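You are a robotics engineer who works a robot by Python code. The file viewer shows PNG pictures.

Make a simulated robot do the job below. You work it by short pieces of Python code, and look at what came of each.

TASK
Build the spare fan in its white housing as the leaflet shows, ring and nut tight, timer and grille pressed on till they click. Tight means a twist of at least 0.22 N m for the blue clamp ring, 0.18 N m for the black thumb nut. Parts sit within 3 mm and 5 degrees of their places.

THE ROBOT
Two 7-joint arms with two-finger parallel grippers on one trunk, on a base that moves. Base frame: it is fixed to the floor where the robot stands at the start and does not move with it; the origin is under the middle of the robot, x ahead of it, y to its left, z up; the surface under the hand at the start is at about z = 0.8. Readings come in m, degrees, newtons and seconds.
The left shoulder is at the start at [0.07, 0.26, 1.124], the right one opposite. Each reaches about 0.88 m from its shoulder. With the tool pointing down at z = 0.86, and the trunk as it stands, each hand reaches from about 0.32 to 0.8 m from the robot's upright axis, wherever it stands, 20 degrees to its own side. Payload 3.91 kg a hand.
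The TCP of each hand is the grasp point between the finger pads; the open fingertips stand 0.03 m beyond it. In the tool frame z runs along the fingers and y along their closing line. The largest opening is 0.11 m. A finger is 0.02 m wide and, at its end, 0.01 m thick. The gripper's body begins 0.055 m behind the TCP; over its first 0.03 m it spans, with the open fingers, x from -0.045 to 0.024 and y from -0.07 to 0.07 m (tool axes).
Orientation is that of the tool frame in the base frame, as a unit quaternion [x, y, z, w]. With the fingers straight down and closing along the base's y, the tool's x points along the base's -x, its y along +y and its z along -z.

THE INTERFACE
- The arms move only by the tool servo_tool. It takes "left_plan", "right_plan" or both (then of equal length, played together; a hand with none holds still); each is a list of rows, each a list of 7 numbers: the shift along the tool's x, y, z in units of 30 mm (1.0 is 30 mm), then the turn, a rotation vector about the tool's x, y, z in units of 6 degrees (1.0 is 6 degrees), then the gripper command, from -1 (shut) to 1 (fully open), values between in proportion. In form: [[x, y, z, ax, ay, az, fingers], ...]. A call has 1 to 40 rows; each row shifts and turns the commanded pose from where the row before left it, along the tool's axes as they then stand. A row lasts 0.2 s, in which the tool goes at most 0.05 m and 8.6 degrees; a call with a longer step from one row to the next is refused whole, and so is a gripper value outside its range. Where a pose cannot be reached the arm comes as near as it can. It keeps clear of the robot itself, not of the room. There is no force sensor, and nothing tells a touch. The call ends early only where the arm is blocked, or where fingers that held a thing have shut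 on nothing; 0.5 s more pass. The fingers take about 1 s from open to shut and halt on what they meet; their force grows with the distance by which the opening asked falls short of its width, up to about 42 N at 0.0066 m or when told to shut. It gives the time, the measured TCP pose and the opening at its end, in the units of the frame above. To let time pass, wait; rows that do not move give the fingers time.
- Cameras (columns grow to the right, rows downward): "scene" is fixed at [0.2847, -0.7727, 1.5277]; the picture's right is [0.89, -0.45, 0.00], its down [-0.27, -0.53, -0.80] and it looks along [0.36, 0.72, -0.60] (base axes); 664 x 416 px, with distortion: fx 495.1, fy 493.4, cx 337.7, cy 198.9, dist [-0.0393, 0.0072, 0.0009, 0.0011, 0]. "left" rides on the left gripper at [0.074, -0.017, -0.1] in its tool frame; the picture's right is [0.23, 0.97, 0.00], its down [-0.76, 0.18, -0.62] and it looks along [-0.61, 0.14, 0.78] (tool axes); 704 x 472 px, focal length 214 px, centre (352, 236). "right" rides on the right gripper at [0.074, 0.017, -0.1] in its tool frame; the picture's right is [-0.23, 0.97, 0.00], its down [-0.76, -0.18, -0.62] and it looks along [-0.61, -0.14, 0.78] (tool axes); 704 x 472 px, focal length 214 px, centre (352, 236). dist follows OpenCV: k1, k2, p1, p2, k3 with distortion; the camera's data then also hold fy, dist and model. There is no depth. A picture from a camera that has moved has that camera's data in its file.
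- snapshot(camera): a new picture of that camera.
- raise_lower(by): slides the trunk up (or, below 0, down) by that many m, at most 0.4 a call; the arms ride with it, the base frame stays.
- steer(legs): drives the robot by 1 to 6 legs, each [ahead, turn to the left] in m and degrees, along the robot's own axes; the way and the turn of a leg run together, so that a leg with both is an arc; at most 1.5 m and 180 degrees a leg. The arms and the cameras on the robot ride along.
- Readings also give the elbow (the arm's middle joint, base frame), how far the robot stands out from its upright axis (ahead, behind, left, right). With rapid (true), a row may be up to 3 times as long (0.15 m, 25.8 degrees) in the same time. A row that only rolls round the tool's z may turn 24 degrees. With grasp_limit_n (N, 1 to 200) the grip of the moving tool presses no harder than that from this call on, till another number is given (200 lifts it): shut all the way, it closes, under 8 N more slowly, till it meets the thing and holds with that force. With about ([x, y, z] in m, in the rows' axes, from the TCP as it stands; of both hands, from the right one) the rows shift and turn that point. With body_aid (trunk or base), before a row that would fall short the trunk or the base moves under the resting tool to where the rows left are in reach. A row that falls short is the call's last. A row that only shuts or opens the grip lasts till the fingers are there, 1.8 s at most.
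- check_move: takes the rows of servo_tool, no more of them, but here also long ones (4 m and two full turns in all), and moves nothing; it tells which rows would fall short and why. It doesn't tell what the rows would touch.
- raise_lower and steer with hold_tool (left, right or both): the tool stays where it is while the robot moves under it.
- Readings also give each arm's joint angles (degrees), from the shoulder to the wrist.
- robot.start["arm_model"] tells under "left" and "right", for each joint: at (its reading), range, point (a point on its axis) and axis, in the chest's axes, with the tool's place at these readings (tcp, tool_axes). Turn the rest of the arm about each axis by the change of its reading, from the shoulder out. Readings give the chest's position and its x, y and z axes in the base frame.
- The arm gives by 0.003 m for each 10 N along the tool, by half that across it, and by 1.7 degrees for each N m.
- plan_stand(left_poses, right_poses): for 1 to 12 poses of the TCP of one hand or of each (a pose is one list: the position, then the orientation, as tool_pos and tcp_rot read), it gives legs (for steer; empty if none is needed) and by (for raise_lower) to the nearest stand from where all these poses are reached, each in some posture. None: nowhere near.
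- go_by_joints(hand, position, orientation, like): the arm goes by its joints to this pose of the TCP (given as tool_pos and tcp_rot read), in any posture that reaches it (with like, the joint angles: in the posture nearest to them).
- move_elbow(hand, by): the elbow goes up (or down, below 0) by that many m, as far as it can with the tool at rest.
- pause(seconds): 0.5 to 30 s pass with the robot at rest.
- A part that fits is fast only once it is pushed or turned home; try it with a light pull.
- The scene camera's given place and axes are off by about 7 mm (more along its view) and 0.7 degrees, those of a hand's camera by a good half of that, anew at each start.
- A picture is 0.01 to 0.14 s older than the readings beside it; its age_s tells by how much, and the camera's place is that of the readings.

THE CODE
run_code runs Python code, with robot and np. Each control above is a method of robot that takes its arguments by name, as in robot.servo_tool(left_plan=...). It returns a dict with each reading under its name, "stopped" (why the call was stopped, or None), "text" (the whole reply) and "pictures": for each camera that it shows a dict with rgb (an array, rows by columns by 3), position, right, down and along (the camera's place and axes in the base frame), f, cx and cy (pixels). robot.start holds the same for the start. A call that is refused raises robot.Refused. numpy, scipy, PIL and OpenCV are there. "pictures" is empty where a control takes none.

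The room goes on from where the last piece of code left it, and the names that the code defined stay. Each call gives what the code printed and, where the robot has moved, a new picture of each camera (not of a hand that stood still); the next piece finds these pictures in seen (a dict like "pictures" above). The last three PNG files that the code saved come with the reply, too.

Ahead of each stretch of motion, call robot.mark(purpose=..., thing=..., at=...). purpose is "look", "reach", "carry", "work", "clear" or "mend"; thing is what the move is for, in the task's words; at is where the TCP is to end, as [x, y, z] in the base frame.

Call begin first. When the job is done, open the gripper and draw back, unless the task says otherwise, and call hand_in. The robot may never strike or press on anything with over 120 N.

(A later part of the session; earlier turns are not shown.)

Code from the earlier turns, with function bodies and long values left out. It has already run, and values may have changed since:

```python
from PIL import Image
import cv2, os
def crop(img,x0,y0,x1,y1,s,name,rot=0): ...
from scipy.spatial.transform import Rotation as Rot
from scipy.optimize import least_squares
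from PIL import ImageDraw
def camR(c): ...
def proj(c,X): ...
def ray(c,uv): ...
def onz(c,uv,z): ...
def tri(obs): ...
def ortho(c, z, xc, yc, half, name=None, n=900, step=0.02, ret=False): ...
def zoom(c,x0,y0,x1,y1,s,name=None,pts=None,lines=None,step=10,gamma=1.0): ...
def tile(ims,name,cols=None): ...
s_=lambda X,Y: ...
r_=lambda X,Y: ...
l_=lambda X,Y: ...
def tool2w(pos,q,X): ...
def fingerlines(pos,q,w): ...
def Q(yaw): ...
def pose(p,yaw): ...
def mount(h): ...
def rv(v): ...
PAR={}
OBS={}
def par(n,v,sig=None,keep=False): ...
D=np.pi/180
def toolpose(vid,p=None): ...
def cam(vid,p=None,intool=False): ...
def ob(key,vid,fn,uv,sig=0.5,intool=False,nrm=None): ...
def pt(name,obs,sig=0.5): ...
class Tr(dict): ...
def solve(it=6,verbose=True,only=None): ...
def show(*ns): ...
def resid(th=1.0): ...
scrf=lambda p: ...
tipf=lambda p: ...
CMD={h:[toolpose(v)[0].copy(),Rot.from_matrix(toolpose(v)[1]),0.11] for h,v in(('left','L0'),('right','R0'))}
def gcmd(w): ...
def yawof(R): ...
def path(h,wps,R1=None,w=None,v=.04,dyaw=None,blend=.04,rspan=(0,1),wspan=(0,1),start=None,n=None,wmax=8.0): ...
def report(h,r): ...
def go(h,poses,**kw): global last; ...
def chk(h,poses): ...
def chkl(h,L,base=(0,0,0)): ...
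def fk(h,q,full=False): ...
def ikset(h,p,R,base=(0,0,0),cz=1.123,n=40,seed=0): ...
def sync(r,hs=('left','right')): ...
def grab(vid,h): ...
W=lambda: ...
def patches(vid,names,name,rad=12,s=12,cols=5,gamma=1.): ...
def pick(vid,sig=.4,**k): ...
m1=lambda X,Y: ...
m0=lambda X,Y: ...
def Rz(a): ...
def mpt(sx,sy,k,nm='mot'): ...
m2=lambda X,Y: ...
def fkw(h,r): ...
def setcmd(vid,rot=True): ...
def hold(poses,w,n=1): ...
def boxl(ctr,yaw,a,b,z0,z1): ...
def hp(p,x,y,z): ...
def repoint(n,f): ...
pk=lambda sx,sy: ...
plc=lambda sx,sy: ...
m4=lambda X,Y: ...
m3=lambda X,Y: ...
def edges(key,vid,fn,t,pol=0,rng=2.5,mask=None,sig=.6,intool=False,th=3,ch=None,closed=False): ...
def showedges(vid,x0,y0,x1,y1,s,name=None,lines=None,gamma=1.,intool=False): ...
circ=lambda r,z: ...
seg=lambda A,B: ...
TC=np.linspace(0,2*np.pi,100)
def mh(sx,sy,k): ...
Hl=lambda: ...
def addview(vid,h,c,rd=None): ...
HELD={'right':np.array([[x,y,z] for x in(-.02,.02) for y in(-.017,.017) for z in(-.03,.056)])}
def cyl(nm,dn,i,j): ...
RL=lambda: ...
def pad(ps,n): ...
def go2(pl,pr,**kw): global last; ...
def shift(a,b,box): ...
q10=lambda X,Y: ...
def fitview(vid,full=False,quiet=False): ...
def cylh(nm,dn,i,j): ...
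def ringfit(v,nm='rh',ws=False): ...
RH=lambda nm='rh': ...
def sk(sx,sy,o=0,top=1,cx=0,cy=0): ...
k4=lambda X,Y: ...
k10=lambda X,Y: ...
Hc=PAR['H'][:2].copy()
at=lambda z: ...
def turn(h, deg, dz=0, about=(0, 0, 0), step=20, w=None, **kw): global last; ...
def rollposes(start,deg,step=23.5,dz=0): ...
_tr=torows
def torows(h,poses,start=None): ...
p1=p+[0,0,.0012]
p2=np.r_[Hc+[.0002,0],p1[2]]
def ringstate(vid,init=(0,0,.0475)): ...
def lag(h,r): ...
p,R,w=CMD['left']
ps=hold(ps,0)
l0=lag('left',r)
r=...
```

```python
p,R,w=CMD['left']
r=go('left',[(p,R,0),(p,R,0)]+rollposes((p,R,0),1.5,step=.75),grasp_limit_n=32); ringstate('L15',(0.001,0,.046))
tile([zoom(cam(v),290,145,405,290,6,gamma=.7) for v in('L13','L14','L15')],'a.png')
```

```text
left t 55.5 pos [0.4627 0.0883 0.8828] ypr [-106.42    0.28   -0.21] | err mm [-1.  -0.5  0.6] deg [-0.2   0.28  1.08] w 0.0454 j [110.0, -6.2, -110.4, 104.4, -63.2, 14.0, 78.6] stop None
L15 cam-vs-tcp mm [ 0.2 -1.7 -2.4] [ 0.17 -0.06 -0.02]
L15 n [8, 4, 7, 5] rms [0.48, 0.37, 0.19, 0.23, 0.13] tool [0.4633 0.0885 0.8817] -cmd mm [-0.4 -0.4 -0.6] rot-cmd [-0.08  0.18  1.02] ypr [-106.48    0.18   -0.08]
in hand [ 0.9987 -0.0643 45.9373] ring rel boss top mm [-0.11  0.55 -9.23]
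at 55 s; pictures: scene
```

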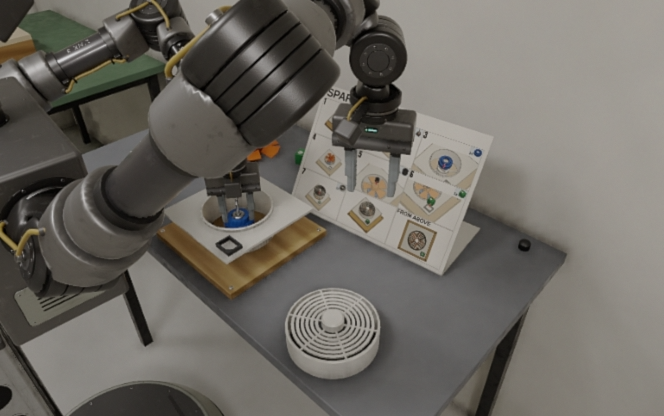

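```python
p,R,w=CMD['left']
robot.mark(purpose='clear',thing='blue clamp ring',at=[*map(float,Hc),.97])
r=go('left',[(p,R,.062)]); ringstate('L16',(0.001,0,.046))
tile([zoom(cam(v),290,145,405,290,4,gamma=.7) for v in('L13','L15','L16')],'a.png')
def leaf(vid,u0,u1,v0,v1,n=900):
    A,B,C=PAR['leafL'],PAR['leafR'],PAR['leafTL']; m=int(n*(v1-v0)/(u1-u0)*.3/.42)
    U,V=np.meshgrid(np.linspace(u0,u1,n),np.linspace(v1,v0,m)); X=A+U[...,None]*(B-A)+V[...,None]*(C-A); c=cam(vid); uv=(proj(c,X)-.5).astype(np.float32)
    return Image.fromarray(cv2.remap(c['rgb'],uv[...,0],uv[...,1],cv2.INTER_CUBIC))
leaf('L14',.3,1,0,.35,1400).save('b.png')
par('fan',PAR['fanhole'][:2]); par('fand',[.019,.023,.003],.01)
FL=lambda:[cyl('fan','fand',*a)(PAR,TC) for a in[(0,None),(0,1),(2,1)]]
tile([zoom(cam('L4'),565,200,704,300,6,lines=FL()),zoom(cam('L1'),278,135,353,210,8,lines=FL()),zoom(cam('R1'),520,70,620,165,6,lines=FL()),zoom(cam('S0'),228,130,284,168,14,lines=FL())],'c.png',2)
print(PAR['fanhole'])
```

```text
left t 56.0 pos [0.4636 0.0857 0.883 ] ypr [-107.5     0.25   -0.04] | err mm [-0.1 -3.1  0.8] deg [-0.04  0.25  0.  ] w 0.0615 j [110.2, -6.3, -110.5, 104.3, -63.1, 14.2, 77.5] stop None
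L16 cam-vs-tcp mm [-0.5  0.2 -0.8] [-0.   -0.05 -0.05]
L16 n [11, 5, 7, 5] rms [0.53, 0.32, 0.19, 0.21, 0.12] tool [0.4637 0.0882 0.8827] -cmd mm [-0.  -0.6  0.5] rot-cmd [-0.02  0.22 -0.03] ypr [-107.53    0.22   -0.02]
in hand [ 1.2039 -0.3403 46.8487] ring rel boss top mm [ 0.05  0.6  -9.11]
[0.6193 0.441  0.8229]
at 56 s; pictures: scene, left, a.png, b.png, c.png
```

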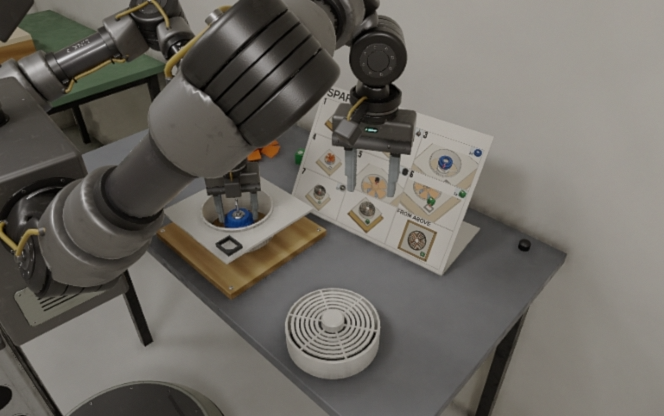

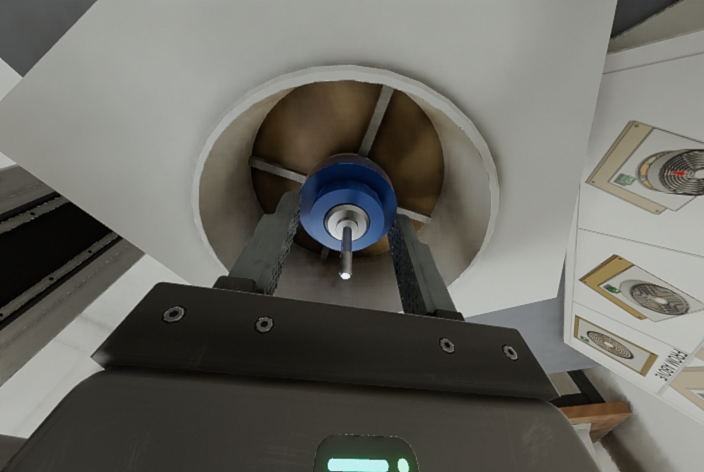

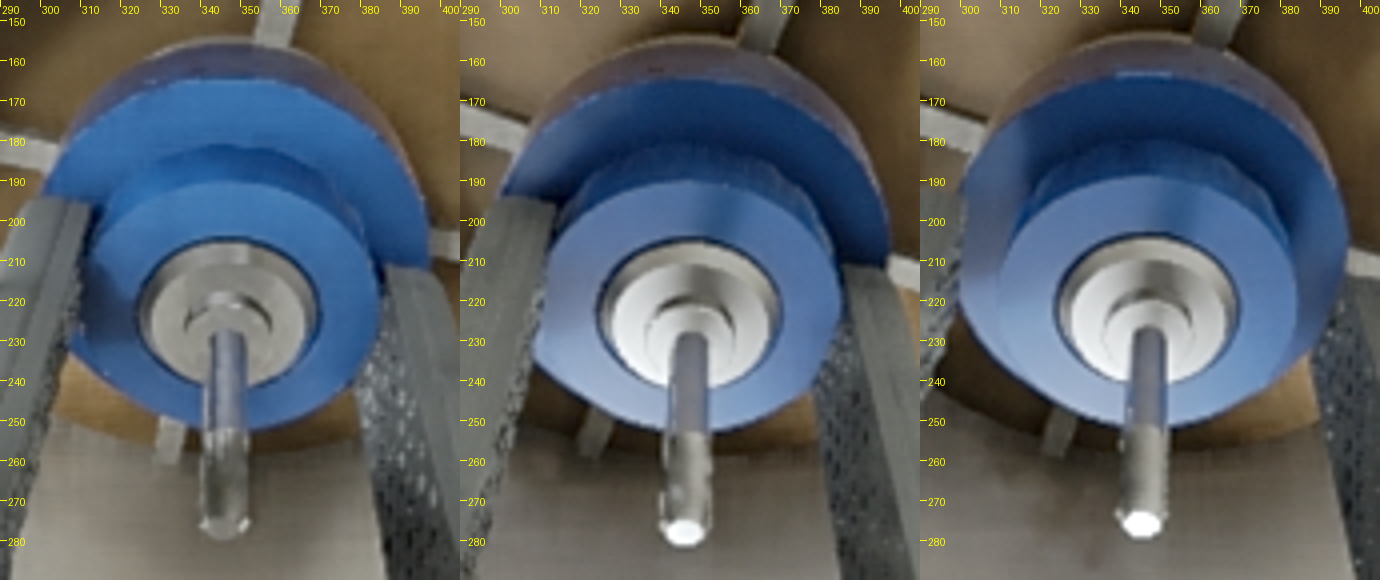

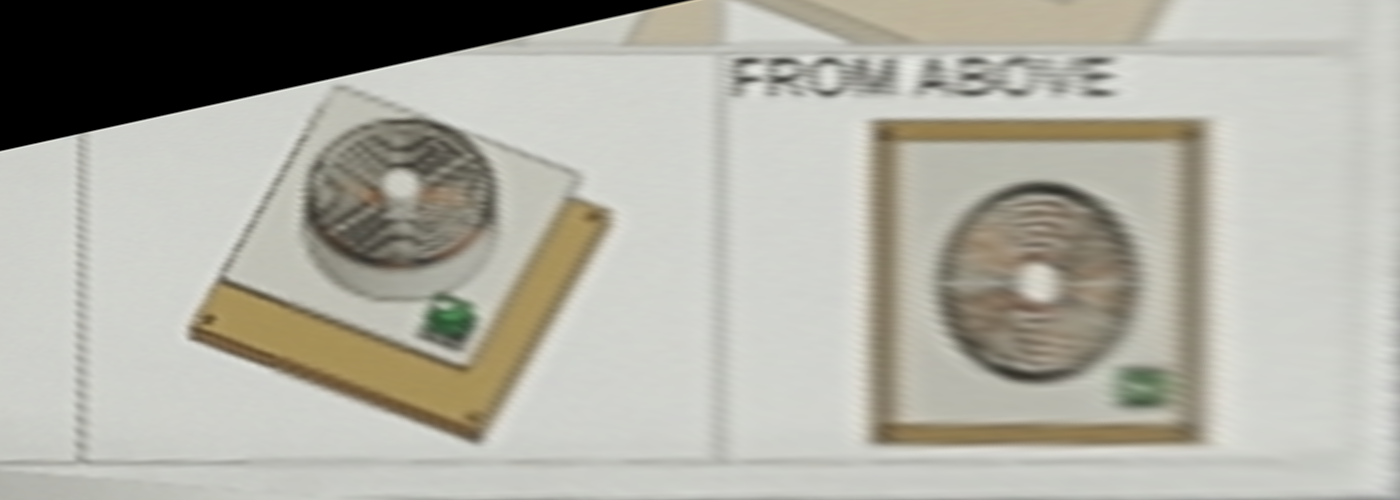

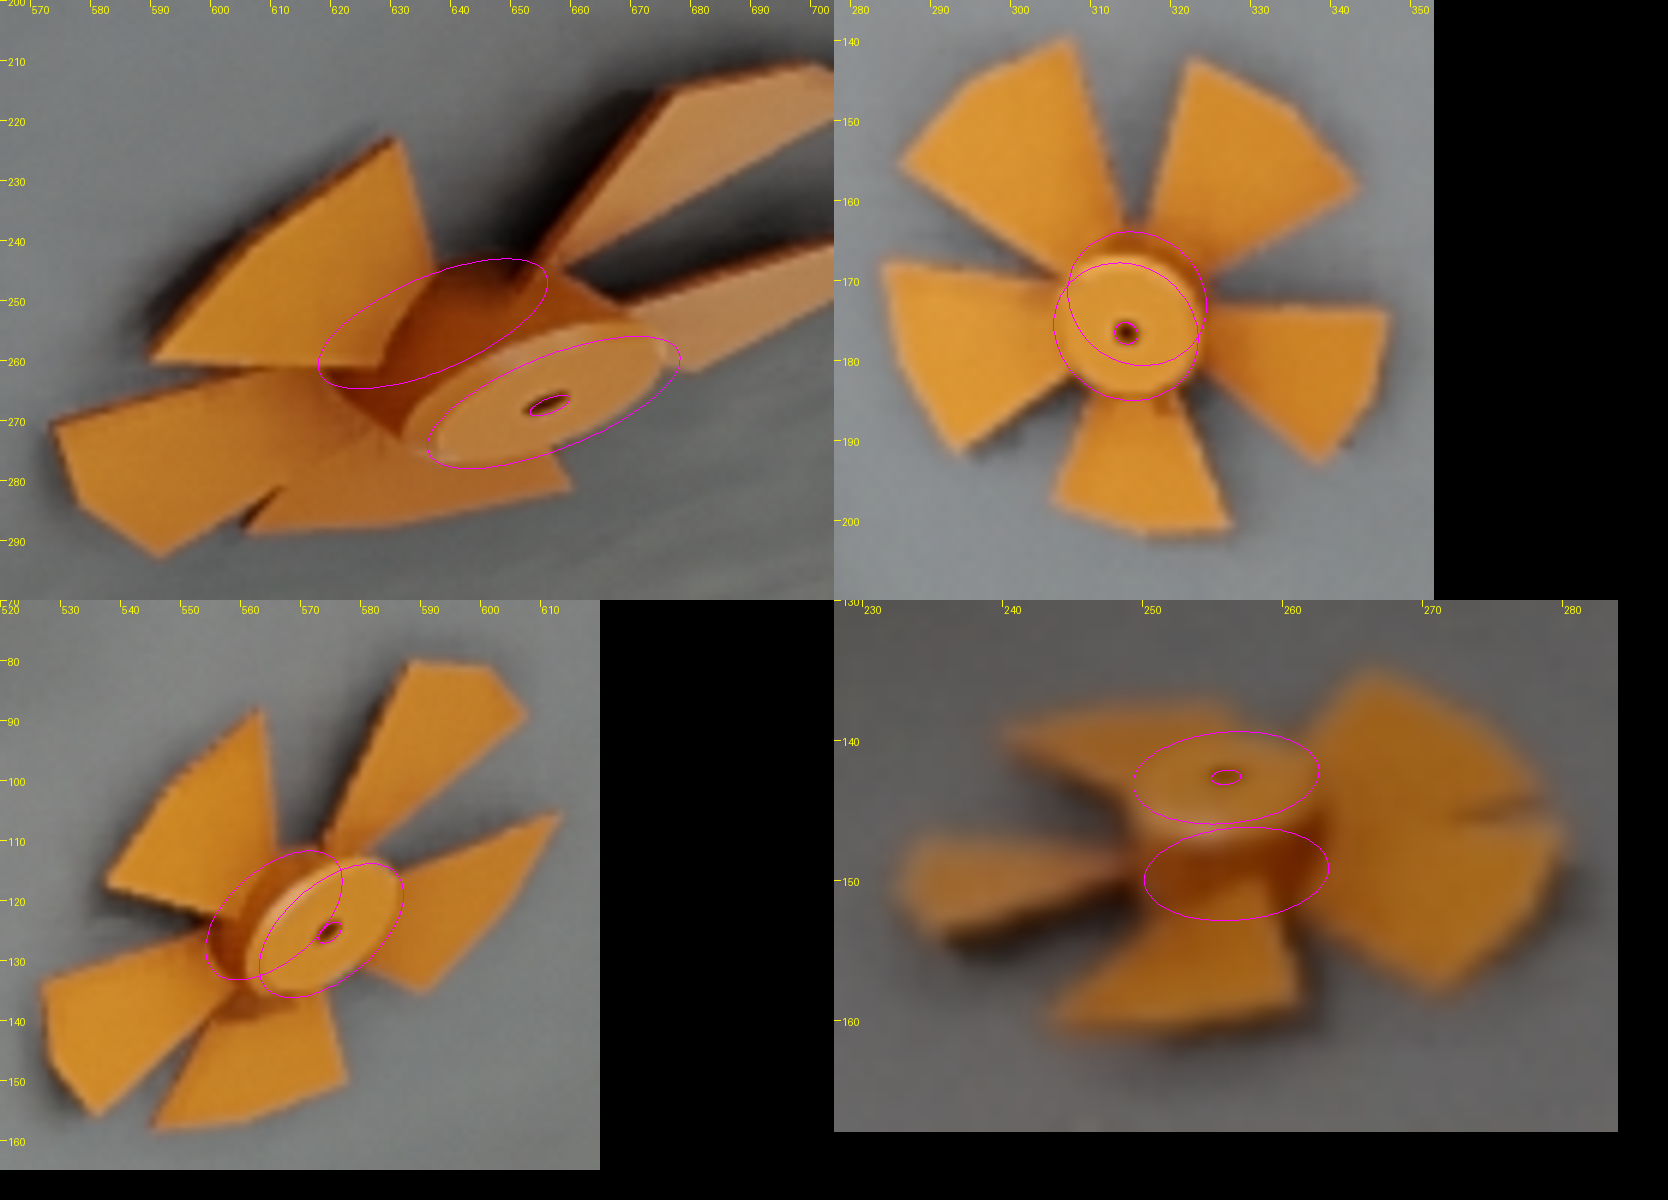

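```python
c=cam('L3',intool=True)
for h in(.008,.009,.010,.012): print(h,proj(c,[PAR['rh'][0]-PAR['ringd'][4],0,PAR['rh'][2]-h]))
a4=lambda X,Y:(565+X/6,200+Y/6); a1=lambda X,Y:(278+(X-834)/8,135+Y/8); ar=lambda X,Y:(520+X/6,70+(Y-600)/6)
for o in[((397,138),(1072,36),(261,707)),((149,361),(898,163),(105,884)),((52,424),(882,262),(42,985)),((160,557),(958,456),(97,1116)),((678,92),(1190,57),(410,660))]:
    X,e=tri([(cam('L4'),a4(*o[0])),(cam('L1'),a1(*o[1])),(cam('R1'),ar(*o[2]))]); d=X-PAR['fanhole']; print(X,np.hypot(*d[:2]),np.degrees(np.arctan2(d[1],d[0])),e)
print(tri([(cam('L4'),a4(381,367)),(cam('R1'),ar(241,920))]))
for y in(-20,-40,-60,-107):
    chkl('left',[([*Hc,.98],-107.5),([.619,.441,.98],y),([.619,.441,.843],y),([.619,.441,.99],y),([*Hc,.99],y),([*Hc,.9],y)])
```

```text
0.008 [343.8801 222.6736]
0.009 [343.8455 223.4428]
0.01 [343.8105 224.2196]
0.012 [343.7395 225.7967]
[0.564  0.4001 0.8007] 0.06880962081378565 -143.54681762021298 [array([ 0.1, -0.4]), array([-0.2,  0.2]), array([ 0.1, -0. ])]
[0.6106 0.3725 0.8106] 0.06902313025899548 -97.28283478159514 [array([ 0.2, -0.2]), array([-0.1,  0.1]), array([-0.,  0.])]
[0.642  0.3761 0.8007] 0.06875999868992456 -70.68848598359887 [array([0. , 0.3]), array([0.1, 0. ]), array([-0.1, -0.1])]
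[0.6822 0.4126 0.81  ] 0.0689728912658029 -24.304312897513327 [array([ 0.1, -0.4]), array([-0.2, -0.1]), array([0.1, 0.3])]
[0.5512 0.4281 0.8104] 0.06931360259703649 -169.30293788002828 [array([-0.4, -0.1]), array([-0. , -0.1]), array([0.2, 0.1])]
(array([0.619 , 0.422 , 0.8107]), [array([ 0.2, -0. ]), array([-0.1,  0. ])])
left (0, 0, 0) every row is in reach
left (0, 0, 0) every row is in reach
left (0, 0, 0) every row is in reach
left (0, 0, 0) every row is in reach
at 56 s; pictures: scene
```

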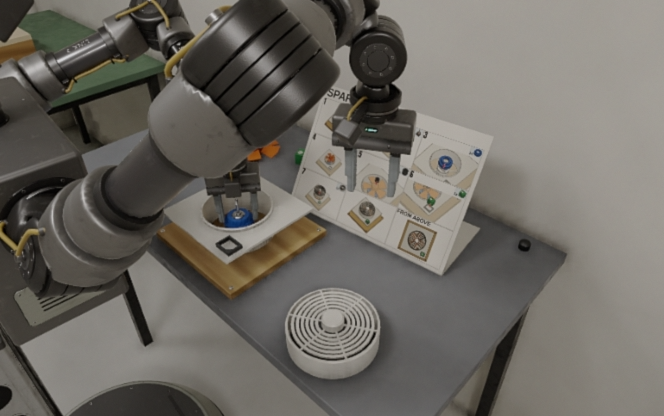

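```python
setcmd('L16'); F=PAR['fanhole'][:2].copy()
robot.mark(purpose='reach',thing='orange impeller',at=[*map(float,F),.8425])
r=go('left',path('left',[[*Hc,.975],[*F,.975],[*F,.875]],Q(-107.5),blend=.045,v=.04)); HELD['left']=None
c=grab('L17','left')
PAR['fand'][:]=[.0193,.0205,.003]
zoom(c,290,140,400,250,9,'a.png',lines=FL(),pts=[PAR['fanhole']])
c=cam('L4',intool=True); t=np.linspace(2,4.3,30)
zoom(c,320,205,375,245,20,'b.png',gamma=.7,lines=[np.c_[PAR['rh'][0]+.0145*np.cos(t),.0145*np.sin(t),0*t+PAR['rh'][2]-h] for h in(.009,.012)])
patches('L17',['dial','leafL','shaft','fanhole'],'c.png')
```

```text
cmd shift mm [-0.  -0.6  0.5]
left t 59.8 pos [0.6183 0.4403 0.8743] ypr [-107.82   -0.16   -0.03] | err mm [-1.  -0.7 -0.7] deg [-0.02 -0.16 -0.32] w 0.0615 j [104.3, 16.2, -127.6, 58.9, -67.1, 28.6, 11.2] stop None
L17 cam-vs-tcp mm [-0.1 -0.5  0.8] [ 0.04 -0.16  0.22]
at 60 s; pictures: scene, left, a.png, b.png, c.png
```

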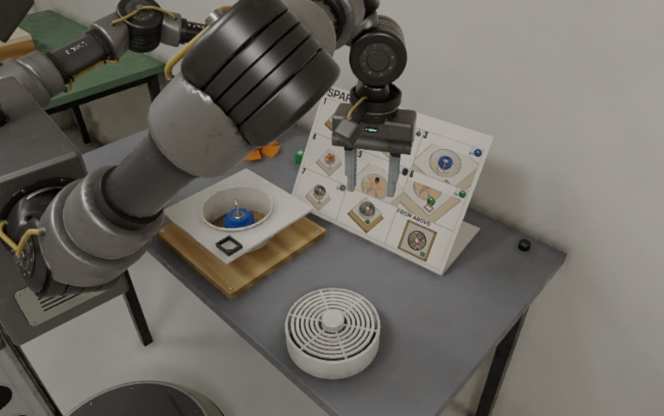

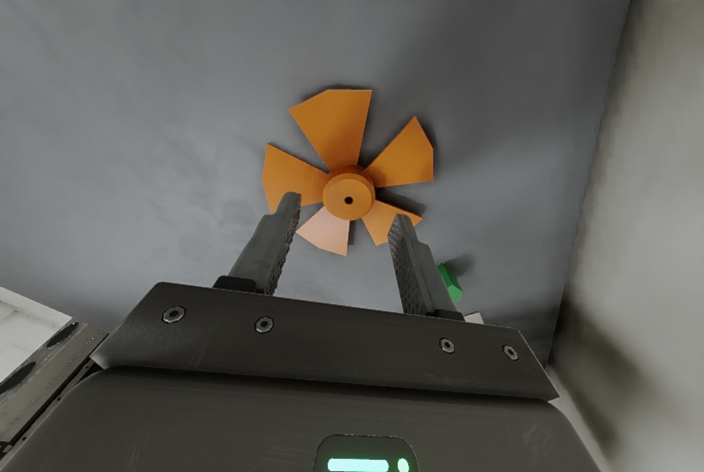

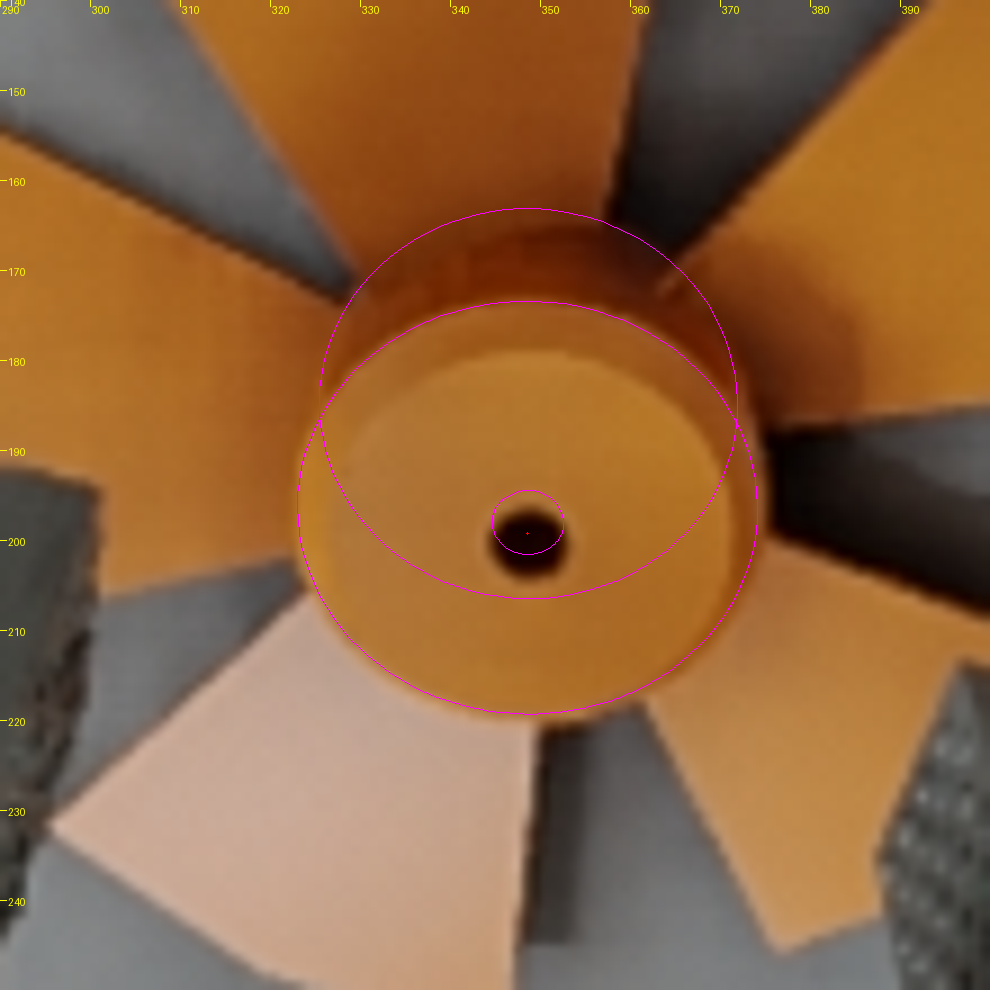

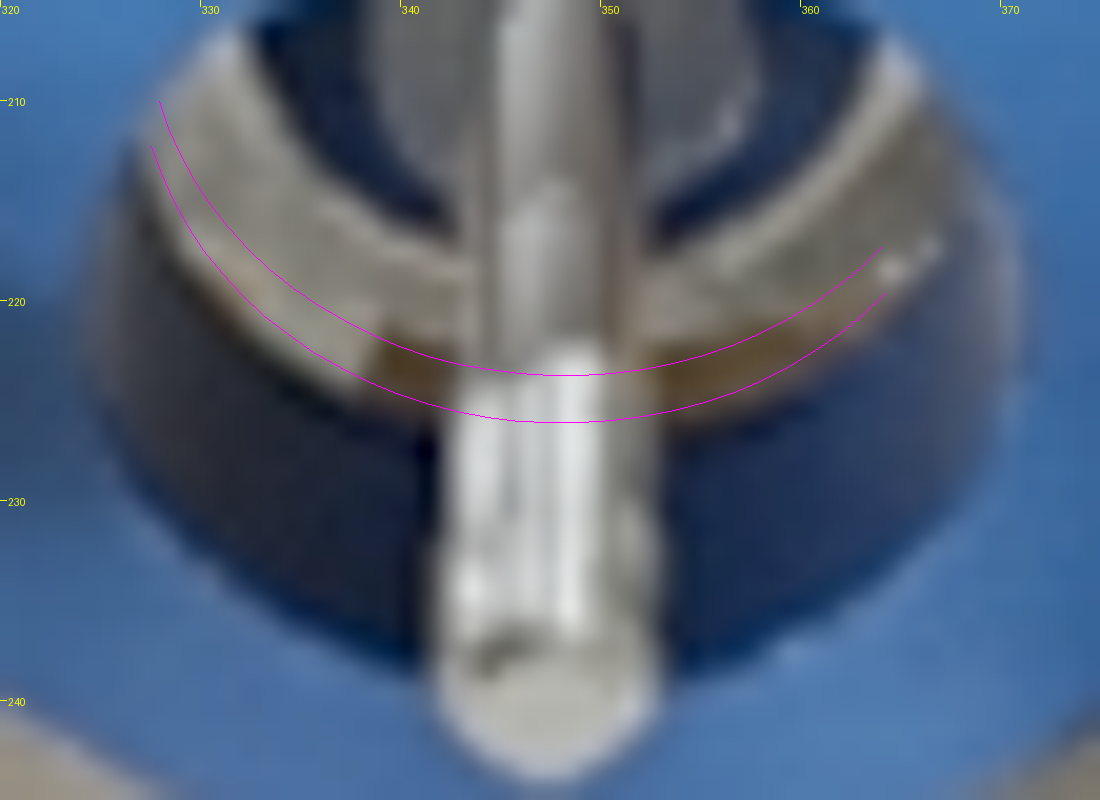

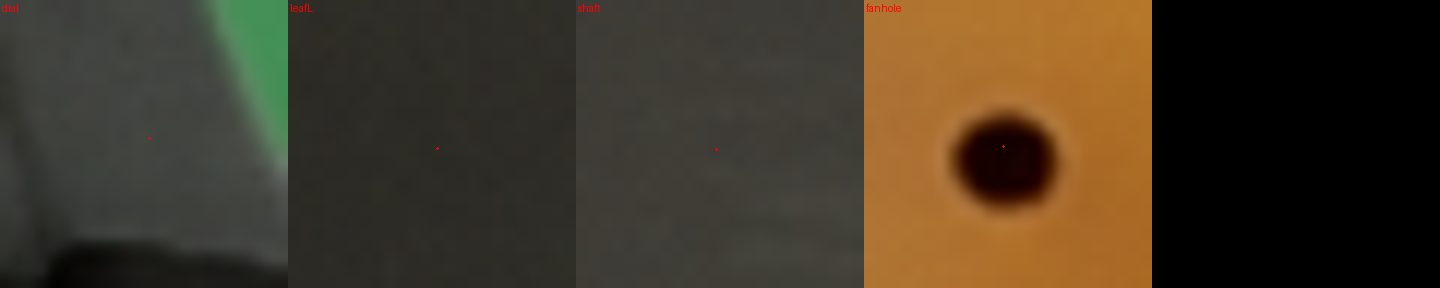

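```python
leaf('R4',.07,.29,.33,.59,1100).save('a.png')
tile([leaf('R1',.33,1,.3,.9,900),leaf('S0',.33,1,.3,.9,900)],'b.png')
tile([zoom(cam('L2'),322,165,372,210,14,gamma=.45),zoom(cam('L3'),318,195,378,245,12,gamma=.45)],'c.png')
```

```text
at 60 s; pictures: a.png, b.png, c.png
```

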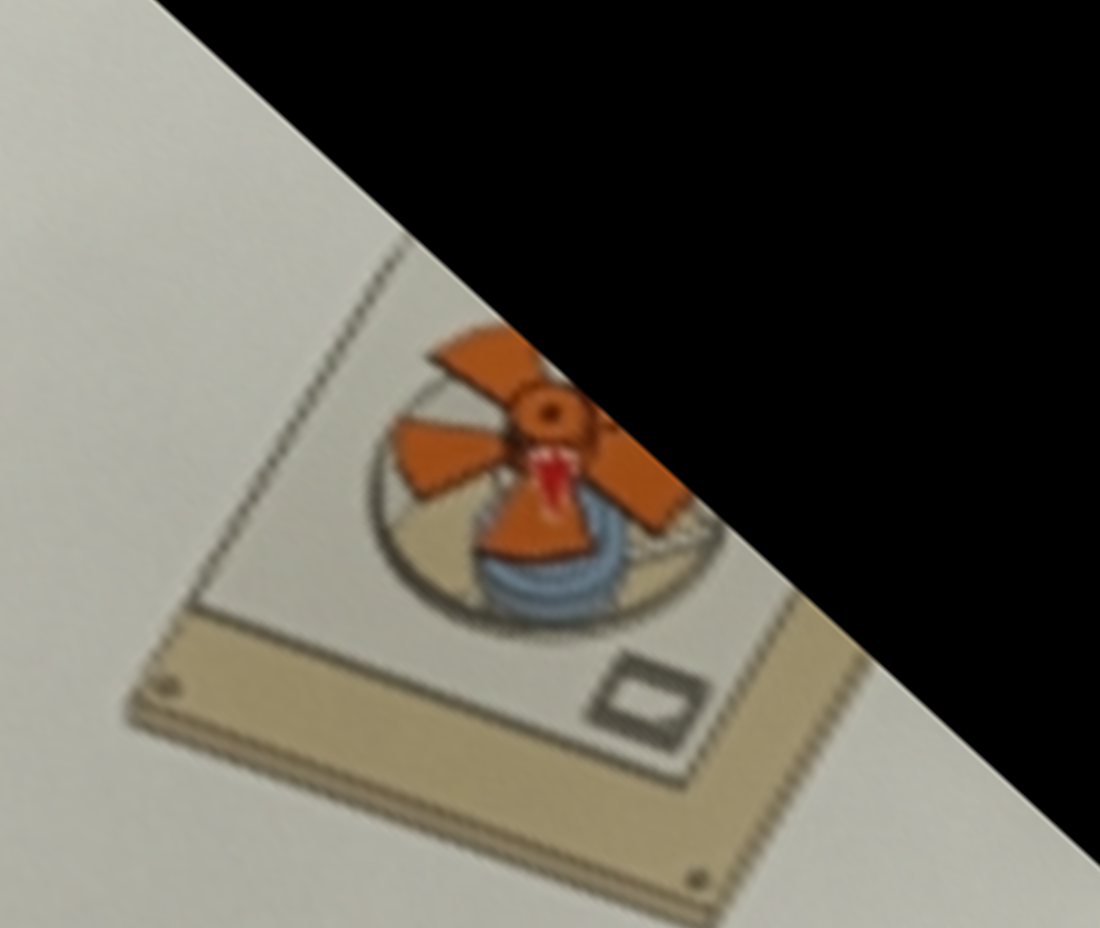

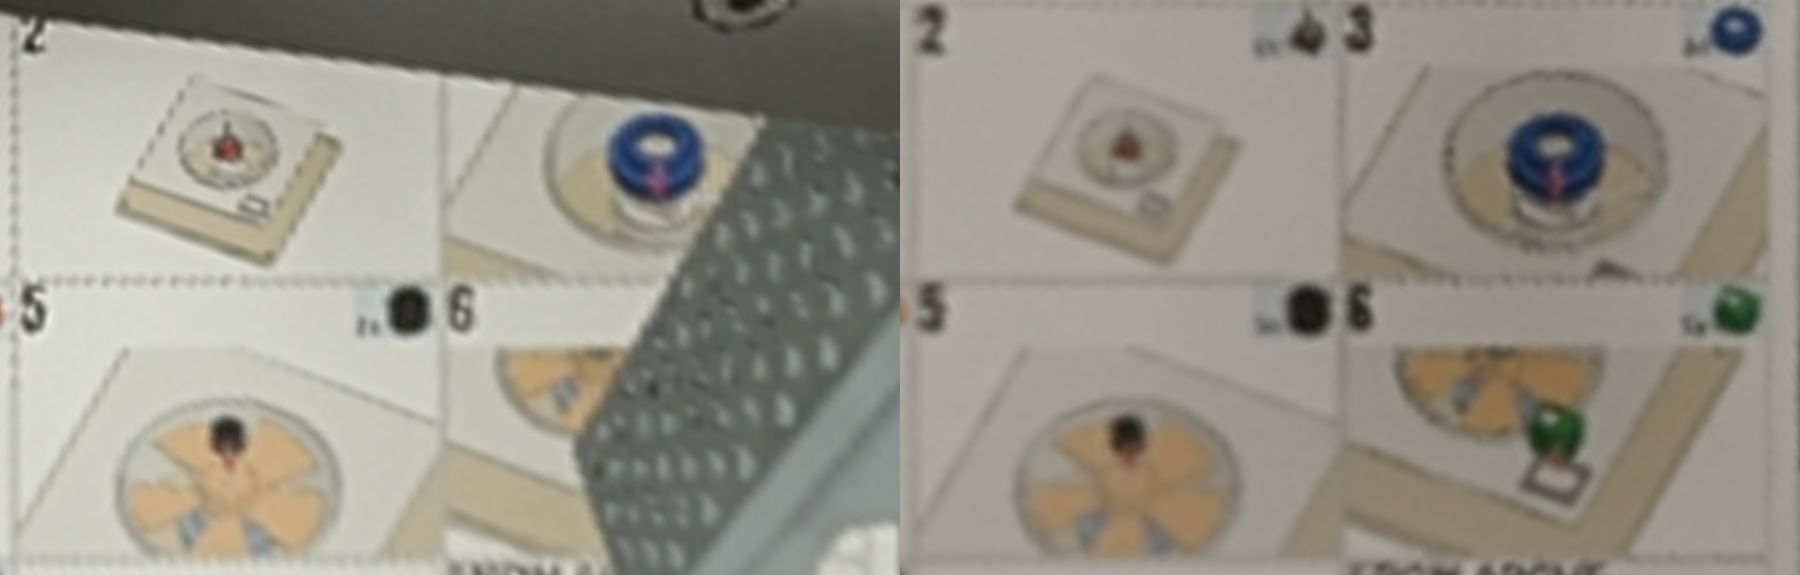

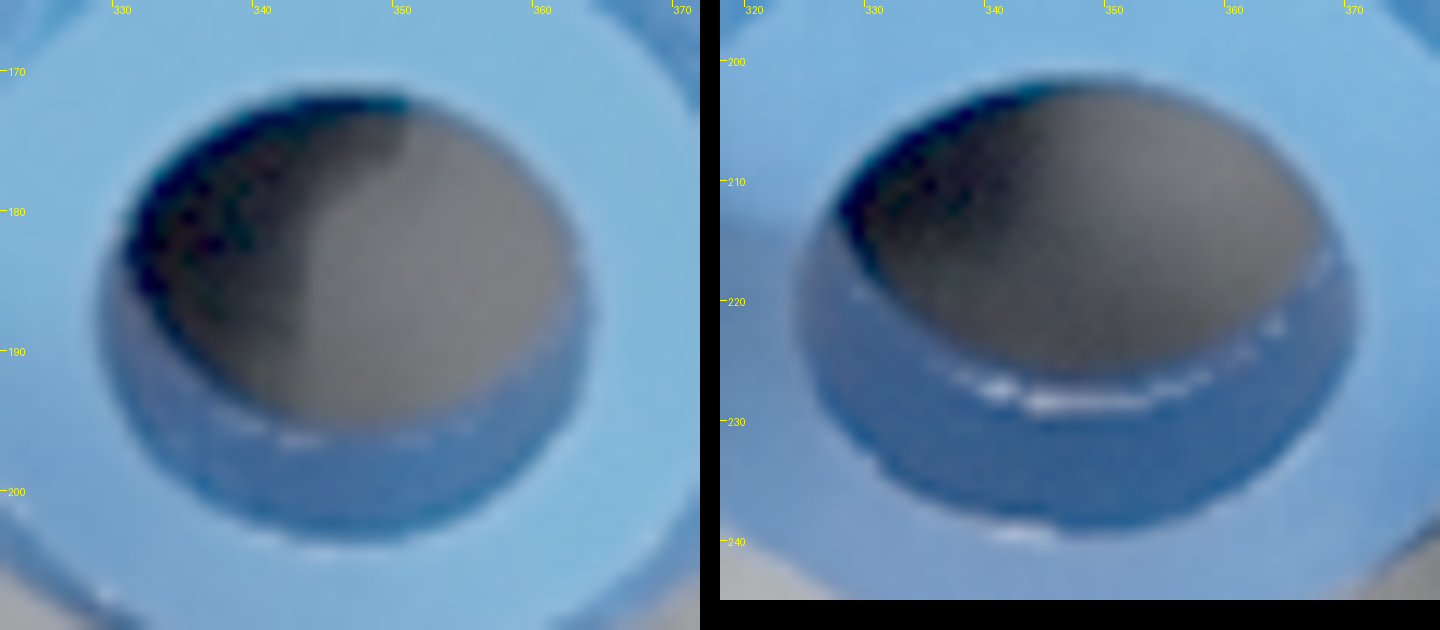

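```python
toH=lambda X:Rz(PAR['H'][2]).T@(X-np.r_[PAR['H'][:2],0])
print(toH(PAR['screwNR']),toH(PAR['screwNL']),toH(PAR['boardFR']))
def lp(q,X):
    az,el,d,s,u0,v0,asp,sh=q; X=np.atleast_2d(X)-[0,0,.87]
    a=np.array([np.cos(el)*np.cos(az),np.cos(el)*np.sin(az),-np.sin(el)]); r=np.array([np.sin(az),-np.cos(az),0]); dn=np.cross(a,r)
    k=1/(1+d*X@a); x,y=s*k*(X@r),s*asp*k*(X@dn); return np.c_[u0+x+sh*y,v0+y]
zp=PAR['plate'][1]-.0015; sc=.1257; bd=.136; sx,sy,_,_,oa,obb,zs,_=PAR['sock']
X3=np.array([[-.118,.118,zp],[-.118,-.118,zp],[-sc,sc,.816],[-sc,-sc,.816],[-bd,bd,.815],[-bd,-bd,.815],[sx+oa,sy+obb,zs],[sx+oa,sy-obb,zs],[sx-oa,sy-obb,.877],[sx-oa,sy+obb,.877]])
U2=np.array([[192,603],[684,783],[168,687],[697,879],[127,698],[716,910],[625,654],[708,685],[675,750],[588,718]])
def res(q):
    e=(lp(q,X3)-U2).ravel()
    def dl(A,B,u): a,b=lp(q,[A,B]); t=(b-a)/np.linalg.norm(b-a); return t[0]*(u-a)[1]-t[1]*(u-a)[0]
    return np.r_[e,dl([-.118,.118,.877],[.118,.118,.877],np.array([402,250])),dl([-.118,-.118,zp],[.118,-.118,zp],np.array([794,600])),lp(q,[0,0,.95])[0,0]-550,q[7]/.003]
s=least_squares(res,[.4,.9,1,2250,550,520,1,0]); print(s.x,np.round(s.fun,1))
im=leaf('R4',.07,.29,.33,.59,1100); G=np.array(im).astype(float).mean(2); im=im.crop((350,430,750,680)).resize((1600,1000),Image.BICUBIC); d=ImageDraw.Draw(im)
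t=s.x[0]+np.pi+np.linspace(-1.3,1.3,40)
for r_,z,col in[(.0747,.8848,'red'),(.0238,.8634,'yellow'),(.0338,.8505,'yellow'),(.0238,.8601,'lime'),(.0338,.8472,'lime')]:
    d.line([tuple((u-[350,430])*4) for u in lp(s.x,np.c_[r_*np.cos(t),r_*np.sin(t),z+0*t])],fill=col)
im.save('a.png')
```

```text
[-0.1231 -0.1282  0.818 ] [-0.1223  0.1275  0.817 ] [ 0.1345 -0.1398  0.8156]
[   0.4421    0.9225   -0.0096 2322.6276  552.0883  509.1114    0.963     0.0108] [-3.8 -0.9  1.4 -1.1 -2.8  1.7 -2.   1.3  6.5  0.8 -9.4 -4.  -1.4 -1.7  4.6 -0.5  4.1  2.4  2.2  2.2  1.9 -1.5  0.9  3.6]
at 60 s; pictures: a.png
```

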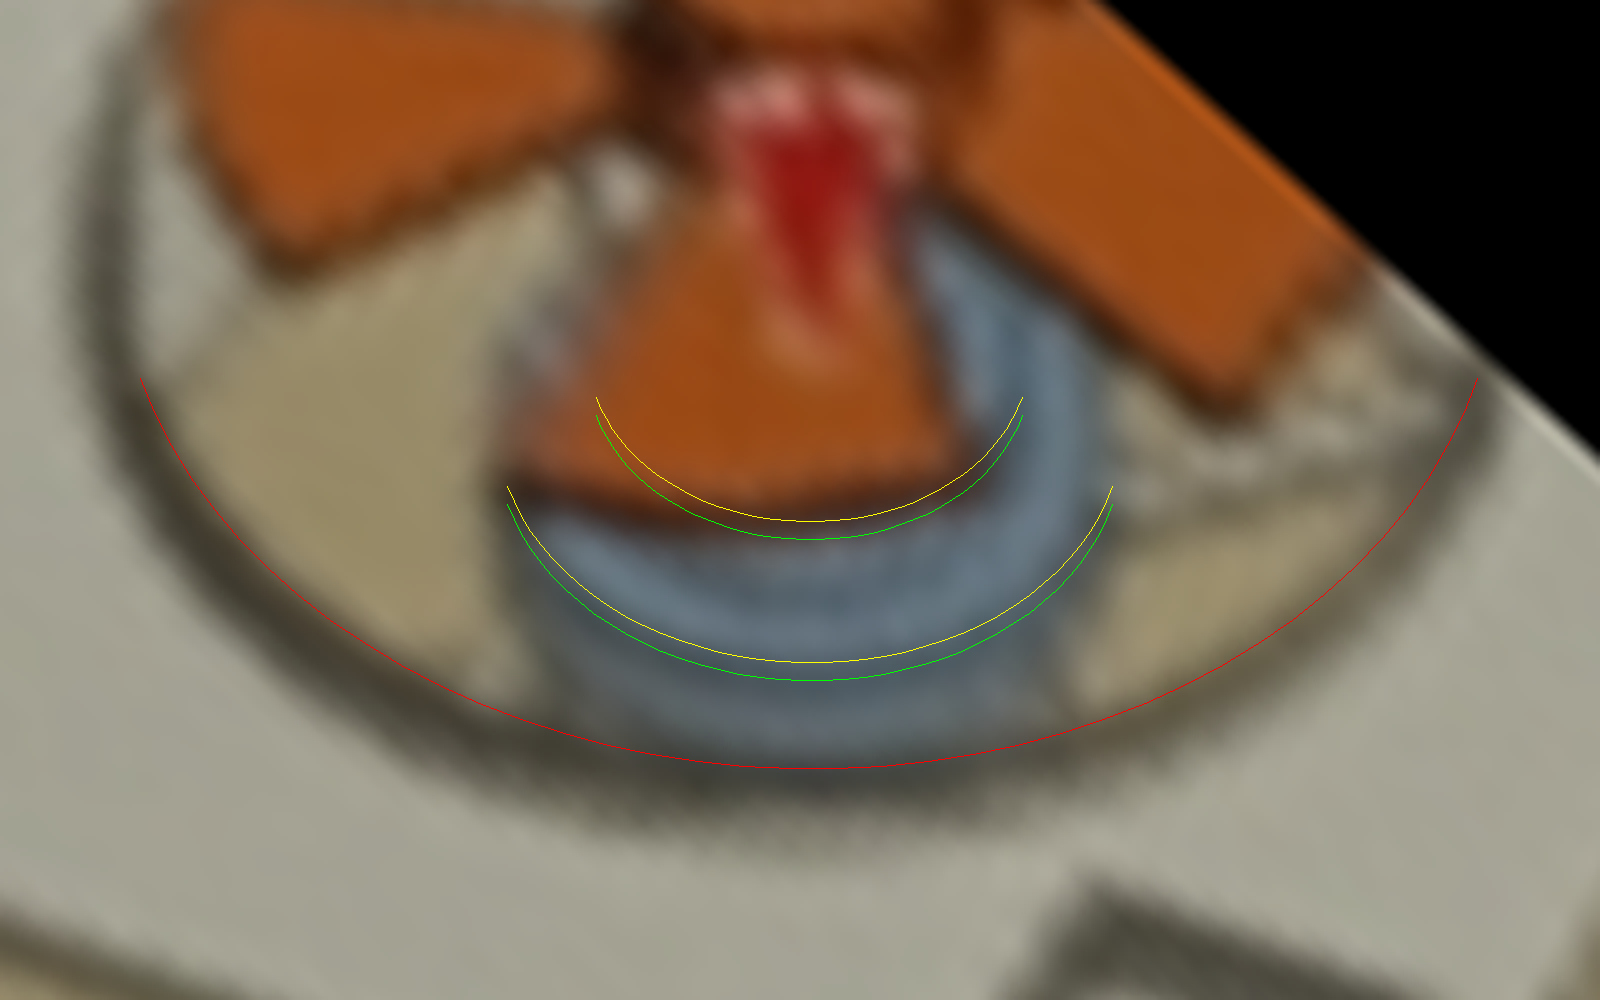

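```python
def unwrap(vid,r_,z0,z1,w=70):
    c=cam(vid); a0=np.arctan2(*(c['position'][:2]-PAR['H'][:2])[::-1]); A,Z=np.meshgrid(a0+np.linspace(-w,w,420)*D,np.linspace(z1,z0,int((z1-z0)*1e4)))
    uv=(proj(c,np.stack([PAR['H'][0]+r_*np.cos(A),PAR['H'][1]+r_*np.sin(A),Z],-1))-.5).astype(np.float32)
    im=Image.fromarray(cv2.remap(c['rgb'],uv[...,0],uv[...,1],cv2.INTER_CUBIC)); d=ImageDraw.Draw(im)
    for z in np.arange(z0,z1,.005): y=(z1-z)*1e4; d.line([0,y,15,y],fill='red'); d.line([205,y,215,y],fill='red'); d.text((16,y-5),'%.3f'%z,fill='red')
    d.text((200,2),vid,fill='red'); return im
tile([unwrap(v,.0303,.81,.855) for v in('R0','L0','R10','R5','R7','R9')],'a.png',3)
tile([unwrap(v,.0142,.84,.875,85) for v in('R9','R10','L2','L13','L16','L12')],'b.png',3)
grab('R12','right'); par('rw',PAR['H'][:2])
def ringw(z0): return [np.c_[PAR['H'][0]+a*np.cos(TC),PAR['H'][1]+a*np.sin(TC),0*TC+z0+b] for a,b in[(.0338,0),(.0338,.0147),(.0238,.0276),(.0145,.0276)]]
tile([zoom(cam('R12'),500,145,580,215,10,lines=ringw(.8358)),zoom(cam('R10'),500,145,580,215,10)],'c.png')
```

```text
R12 cam-vs-tcp mm [-2.   0.5  1.3] [-0.17  0.01 -0.02]
at 60 s; pictures: a.png, b.png, c.png
```

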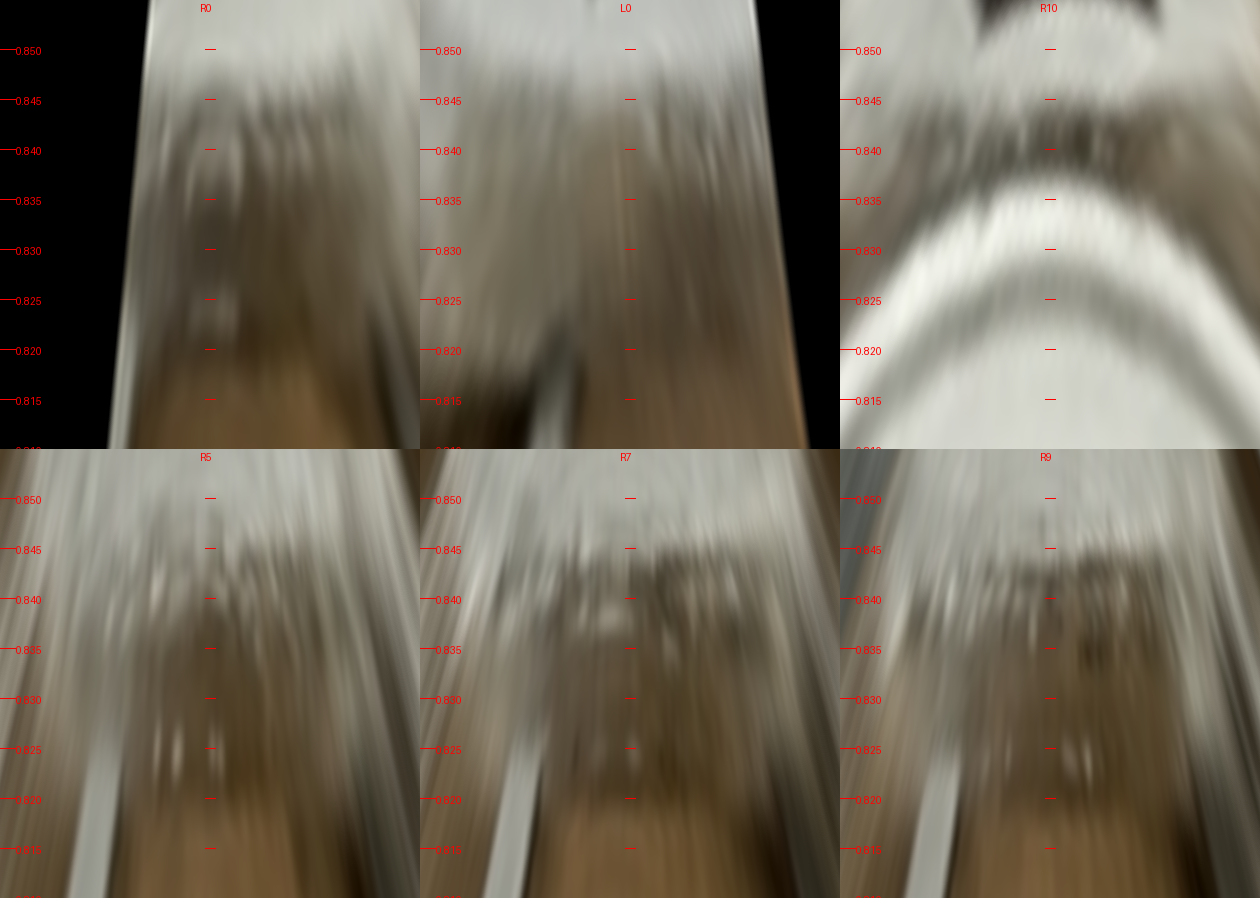

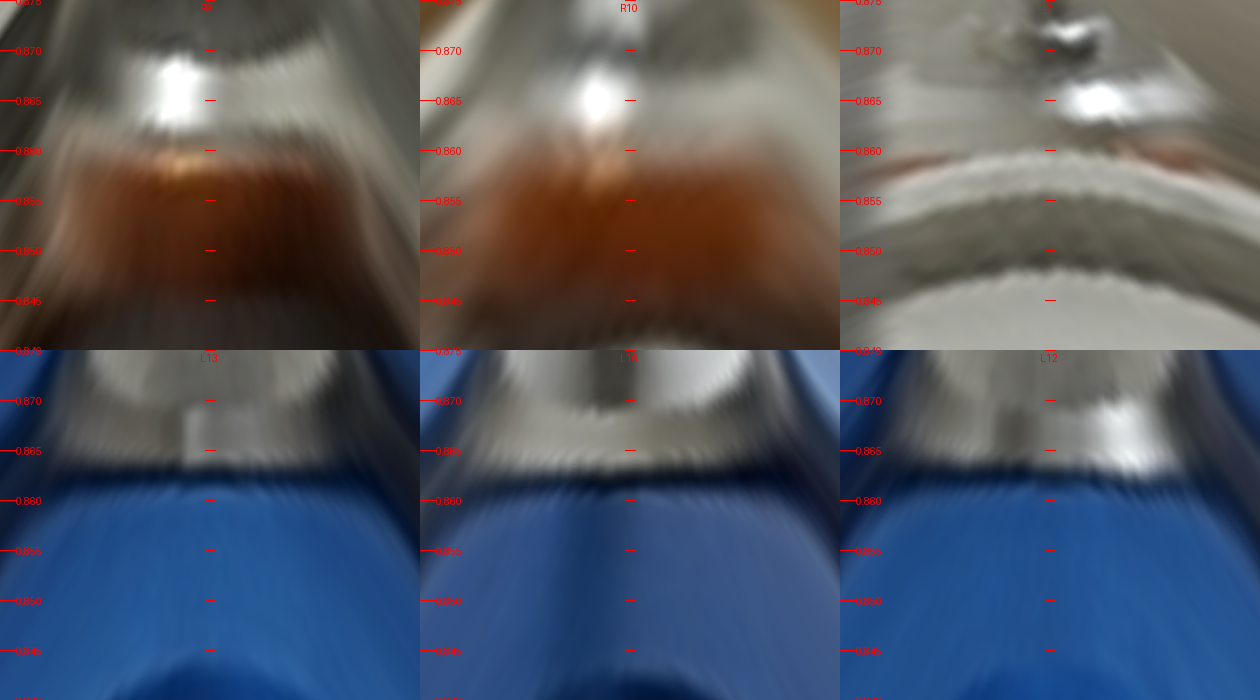

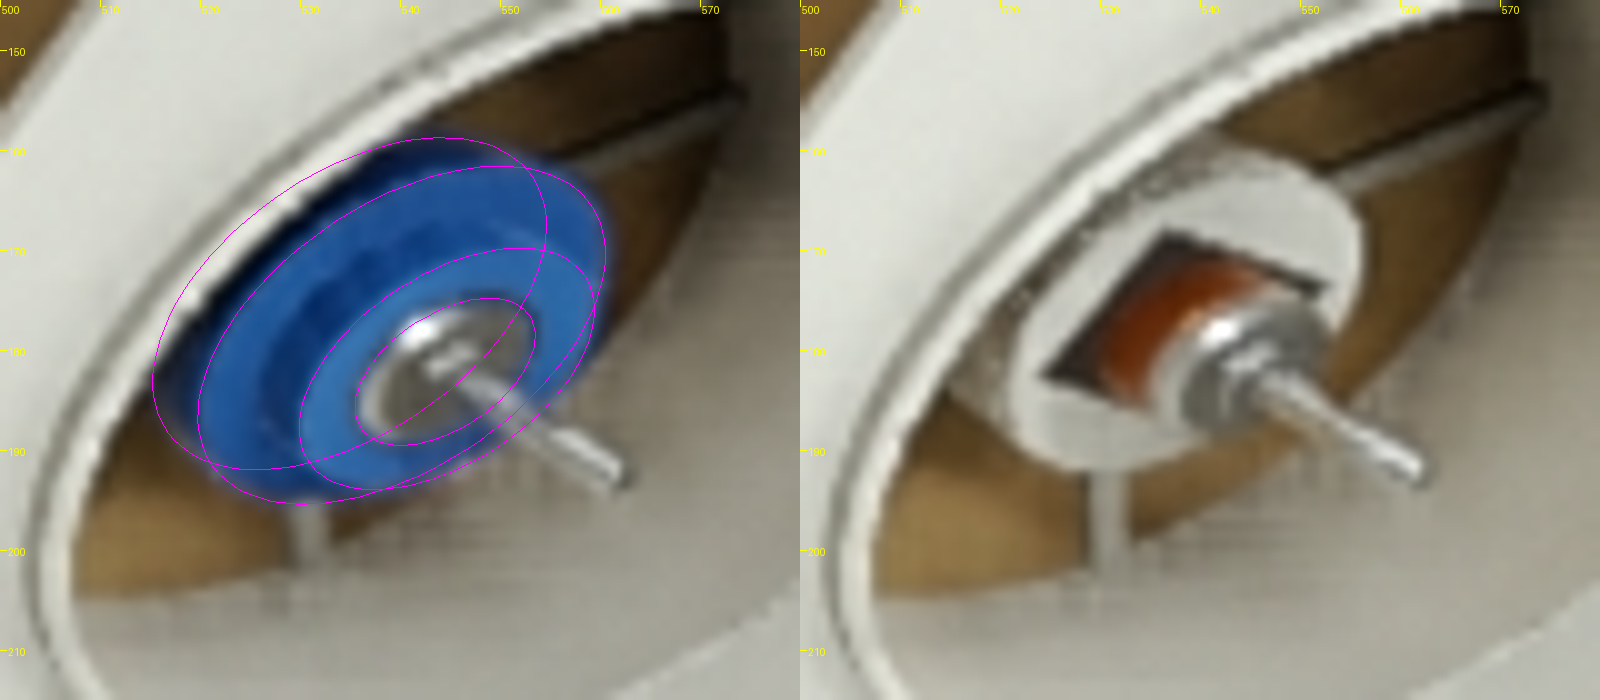

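```python
pick('L17',.2,fanhole=(1005,161))
for k in [k for k in OBS if k[1] in('L6','L11','L15','R8','R11')]: OBS.pop(k)
solve(4); resid(.7); show('m_left','m_right','H','fanhole','shaft','v_L17','ztab','rhL12','rhL16','rim')
setcmd('L17'); F=PAR['fanhole'][:2].copy(); g=np.r_[F,PAR['fanhole'][2]-.0098+.03]; print(g)
r=go('left',hold(path('left',[g+[0,0,.015],g],Q(-107.5),.052,v=.015),0),grasp_limit_n=25)
c=grab('L18','left')
zoom(c,295,160,400,260,9,'a.png',pts=[PAR['fanhole']])
```

```text
chi 0.6149931656496729 2732
('plateNR', 'S0') [-0.9 -0.7]
('plateNR', 'R10') [1.4 1.1]
('rneck', 'L7') [ 0.1  0.1 -0.2  0.9  0.8 -0.7  1.7  1.   0.5  0.3]
('rneck', 'L9') [-0.4 -0.2  2.2  1.3  0.6  0.1 -0.2 -0.1 -0.2 -0.1]
('rneck', 'L10') [0.2 0.1 1.6 1.2 0.4 0.4 0.2 0.2 0.2 0.4]
m_left [ 0.0027 -0.0072  0.0041  0.0078  0.0038  0.0013] +- [0.0001 0.0003 0.0005 0.0006 0.0007 0.0007]
m_right [-0.0055  0.0019 -0.0014 -0.0013  0.0031  0.0017] +- [0.0001 0.0003 0.0005 0.001  0.0008 0.0008]
H [0.4634 0.0882 0.3597] +- [0.0002 0.0002 0.001 ]
fanhole [0.6192 0.4404 0.823 ] +- [0.0005 0.0006 0.0008]
shaft [0.4636 0.0881 0.9052] +- [0.0003 0.0003 0.0006]
v_L17 [-0.0001  0.0002 -0.0001  0.      0.      0.    ] +- [0.0005 0.0008 0.0009 0.0014 0.0014 0.0014]
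ztab [0.8004] +- [0.0006]
rhL12 [0.0005 0.     0.0472] +- [0.0003 0.0001 0.0006]
rhL16 [ 0.0015 -0.0003  0.0468] +- [0.0003 0.0001 0.0006]
rim [0.0748 0.079  0.8848] +- [0.0001 1.     0.0006]
cmd shift mm [-1.2 -0.7 -0.4]
[0.6192 0.4404 0.8432]
left t 62.1 pos [0.6187 0.4406 0.8446] ypr [-107.25   -0.23   -0.12] | err mm [-0.5  0.2  1.4] deg [-0.12 -0.23  0.25] w 0.039 j [101.0, 16.1, -127.5, 57.7, -65.2, 26.8, 11.8] stop None
L18 cam-vs-tcp mm [-1.2  0.3 -1.7] [0.11 0.06 0.07]
at 62 s; pictures: scene, left, a.png
```

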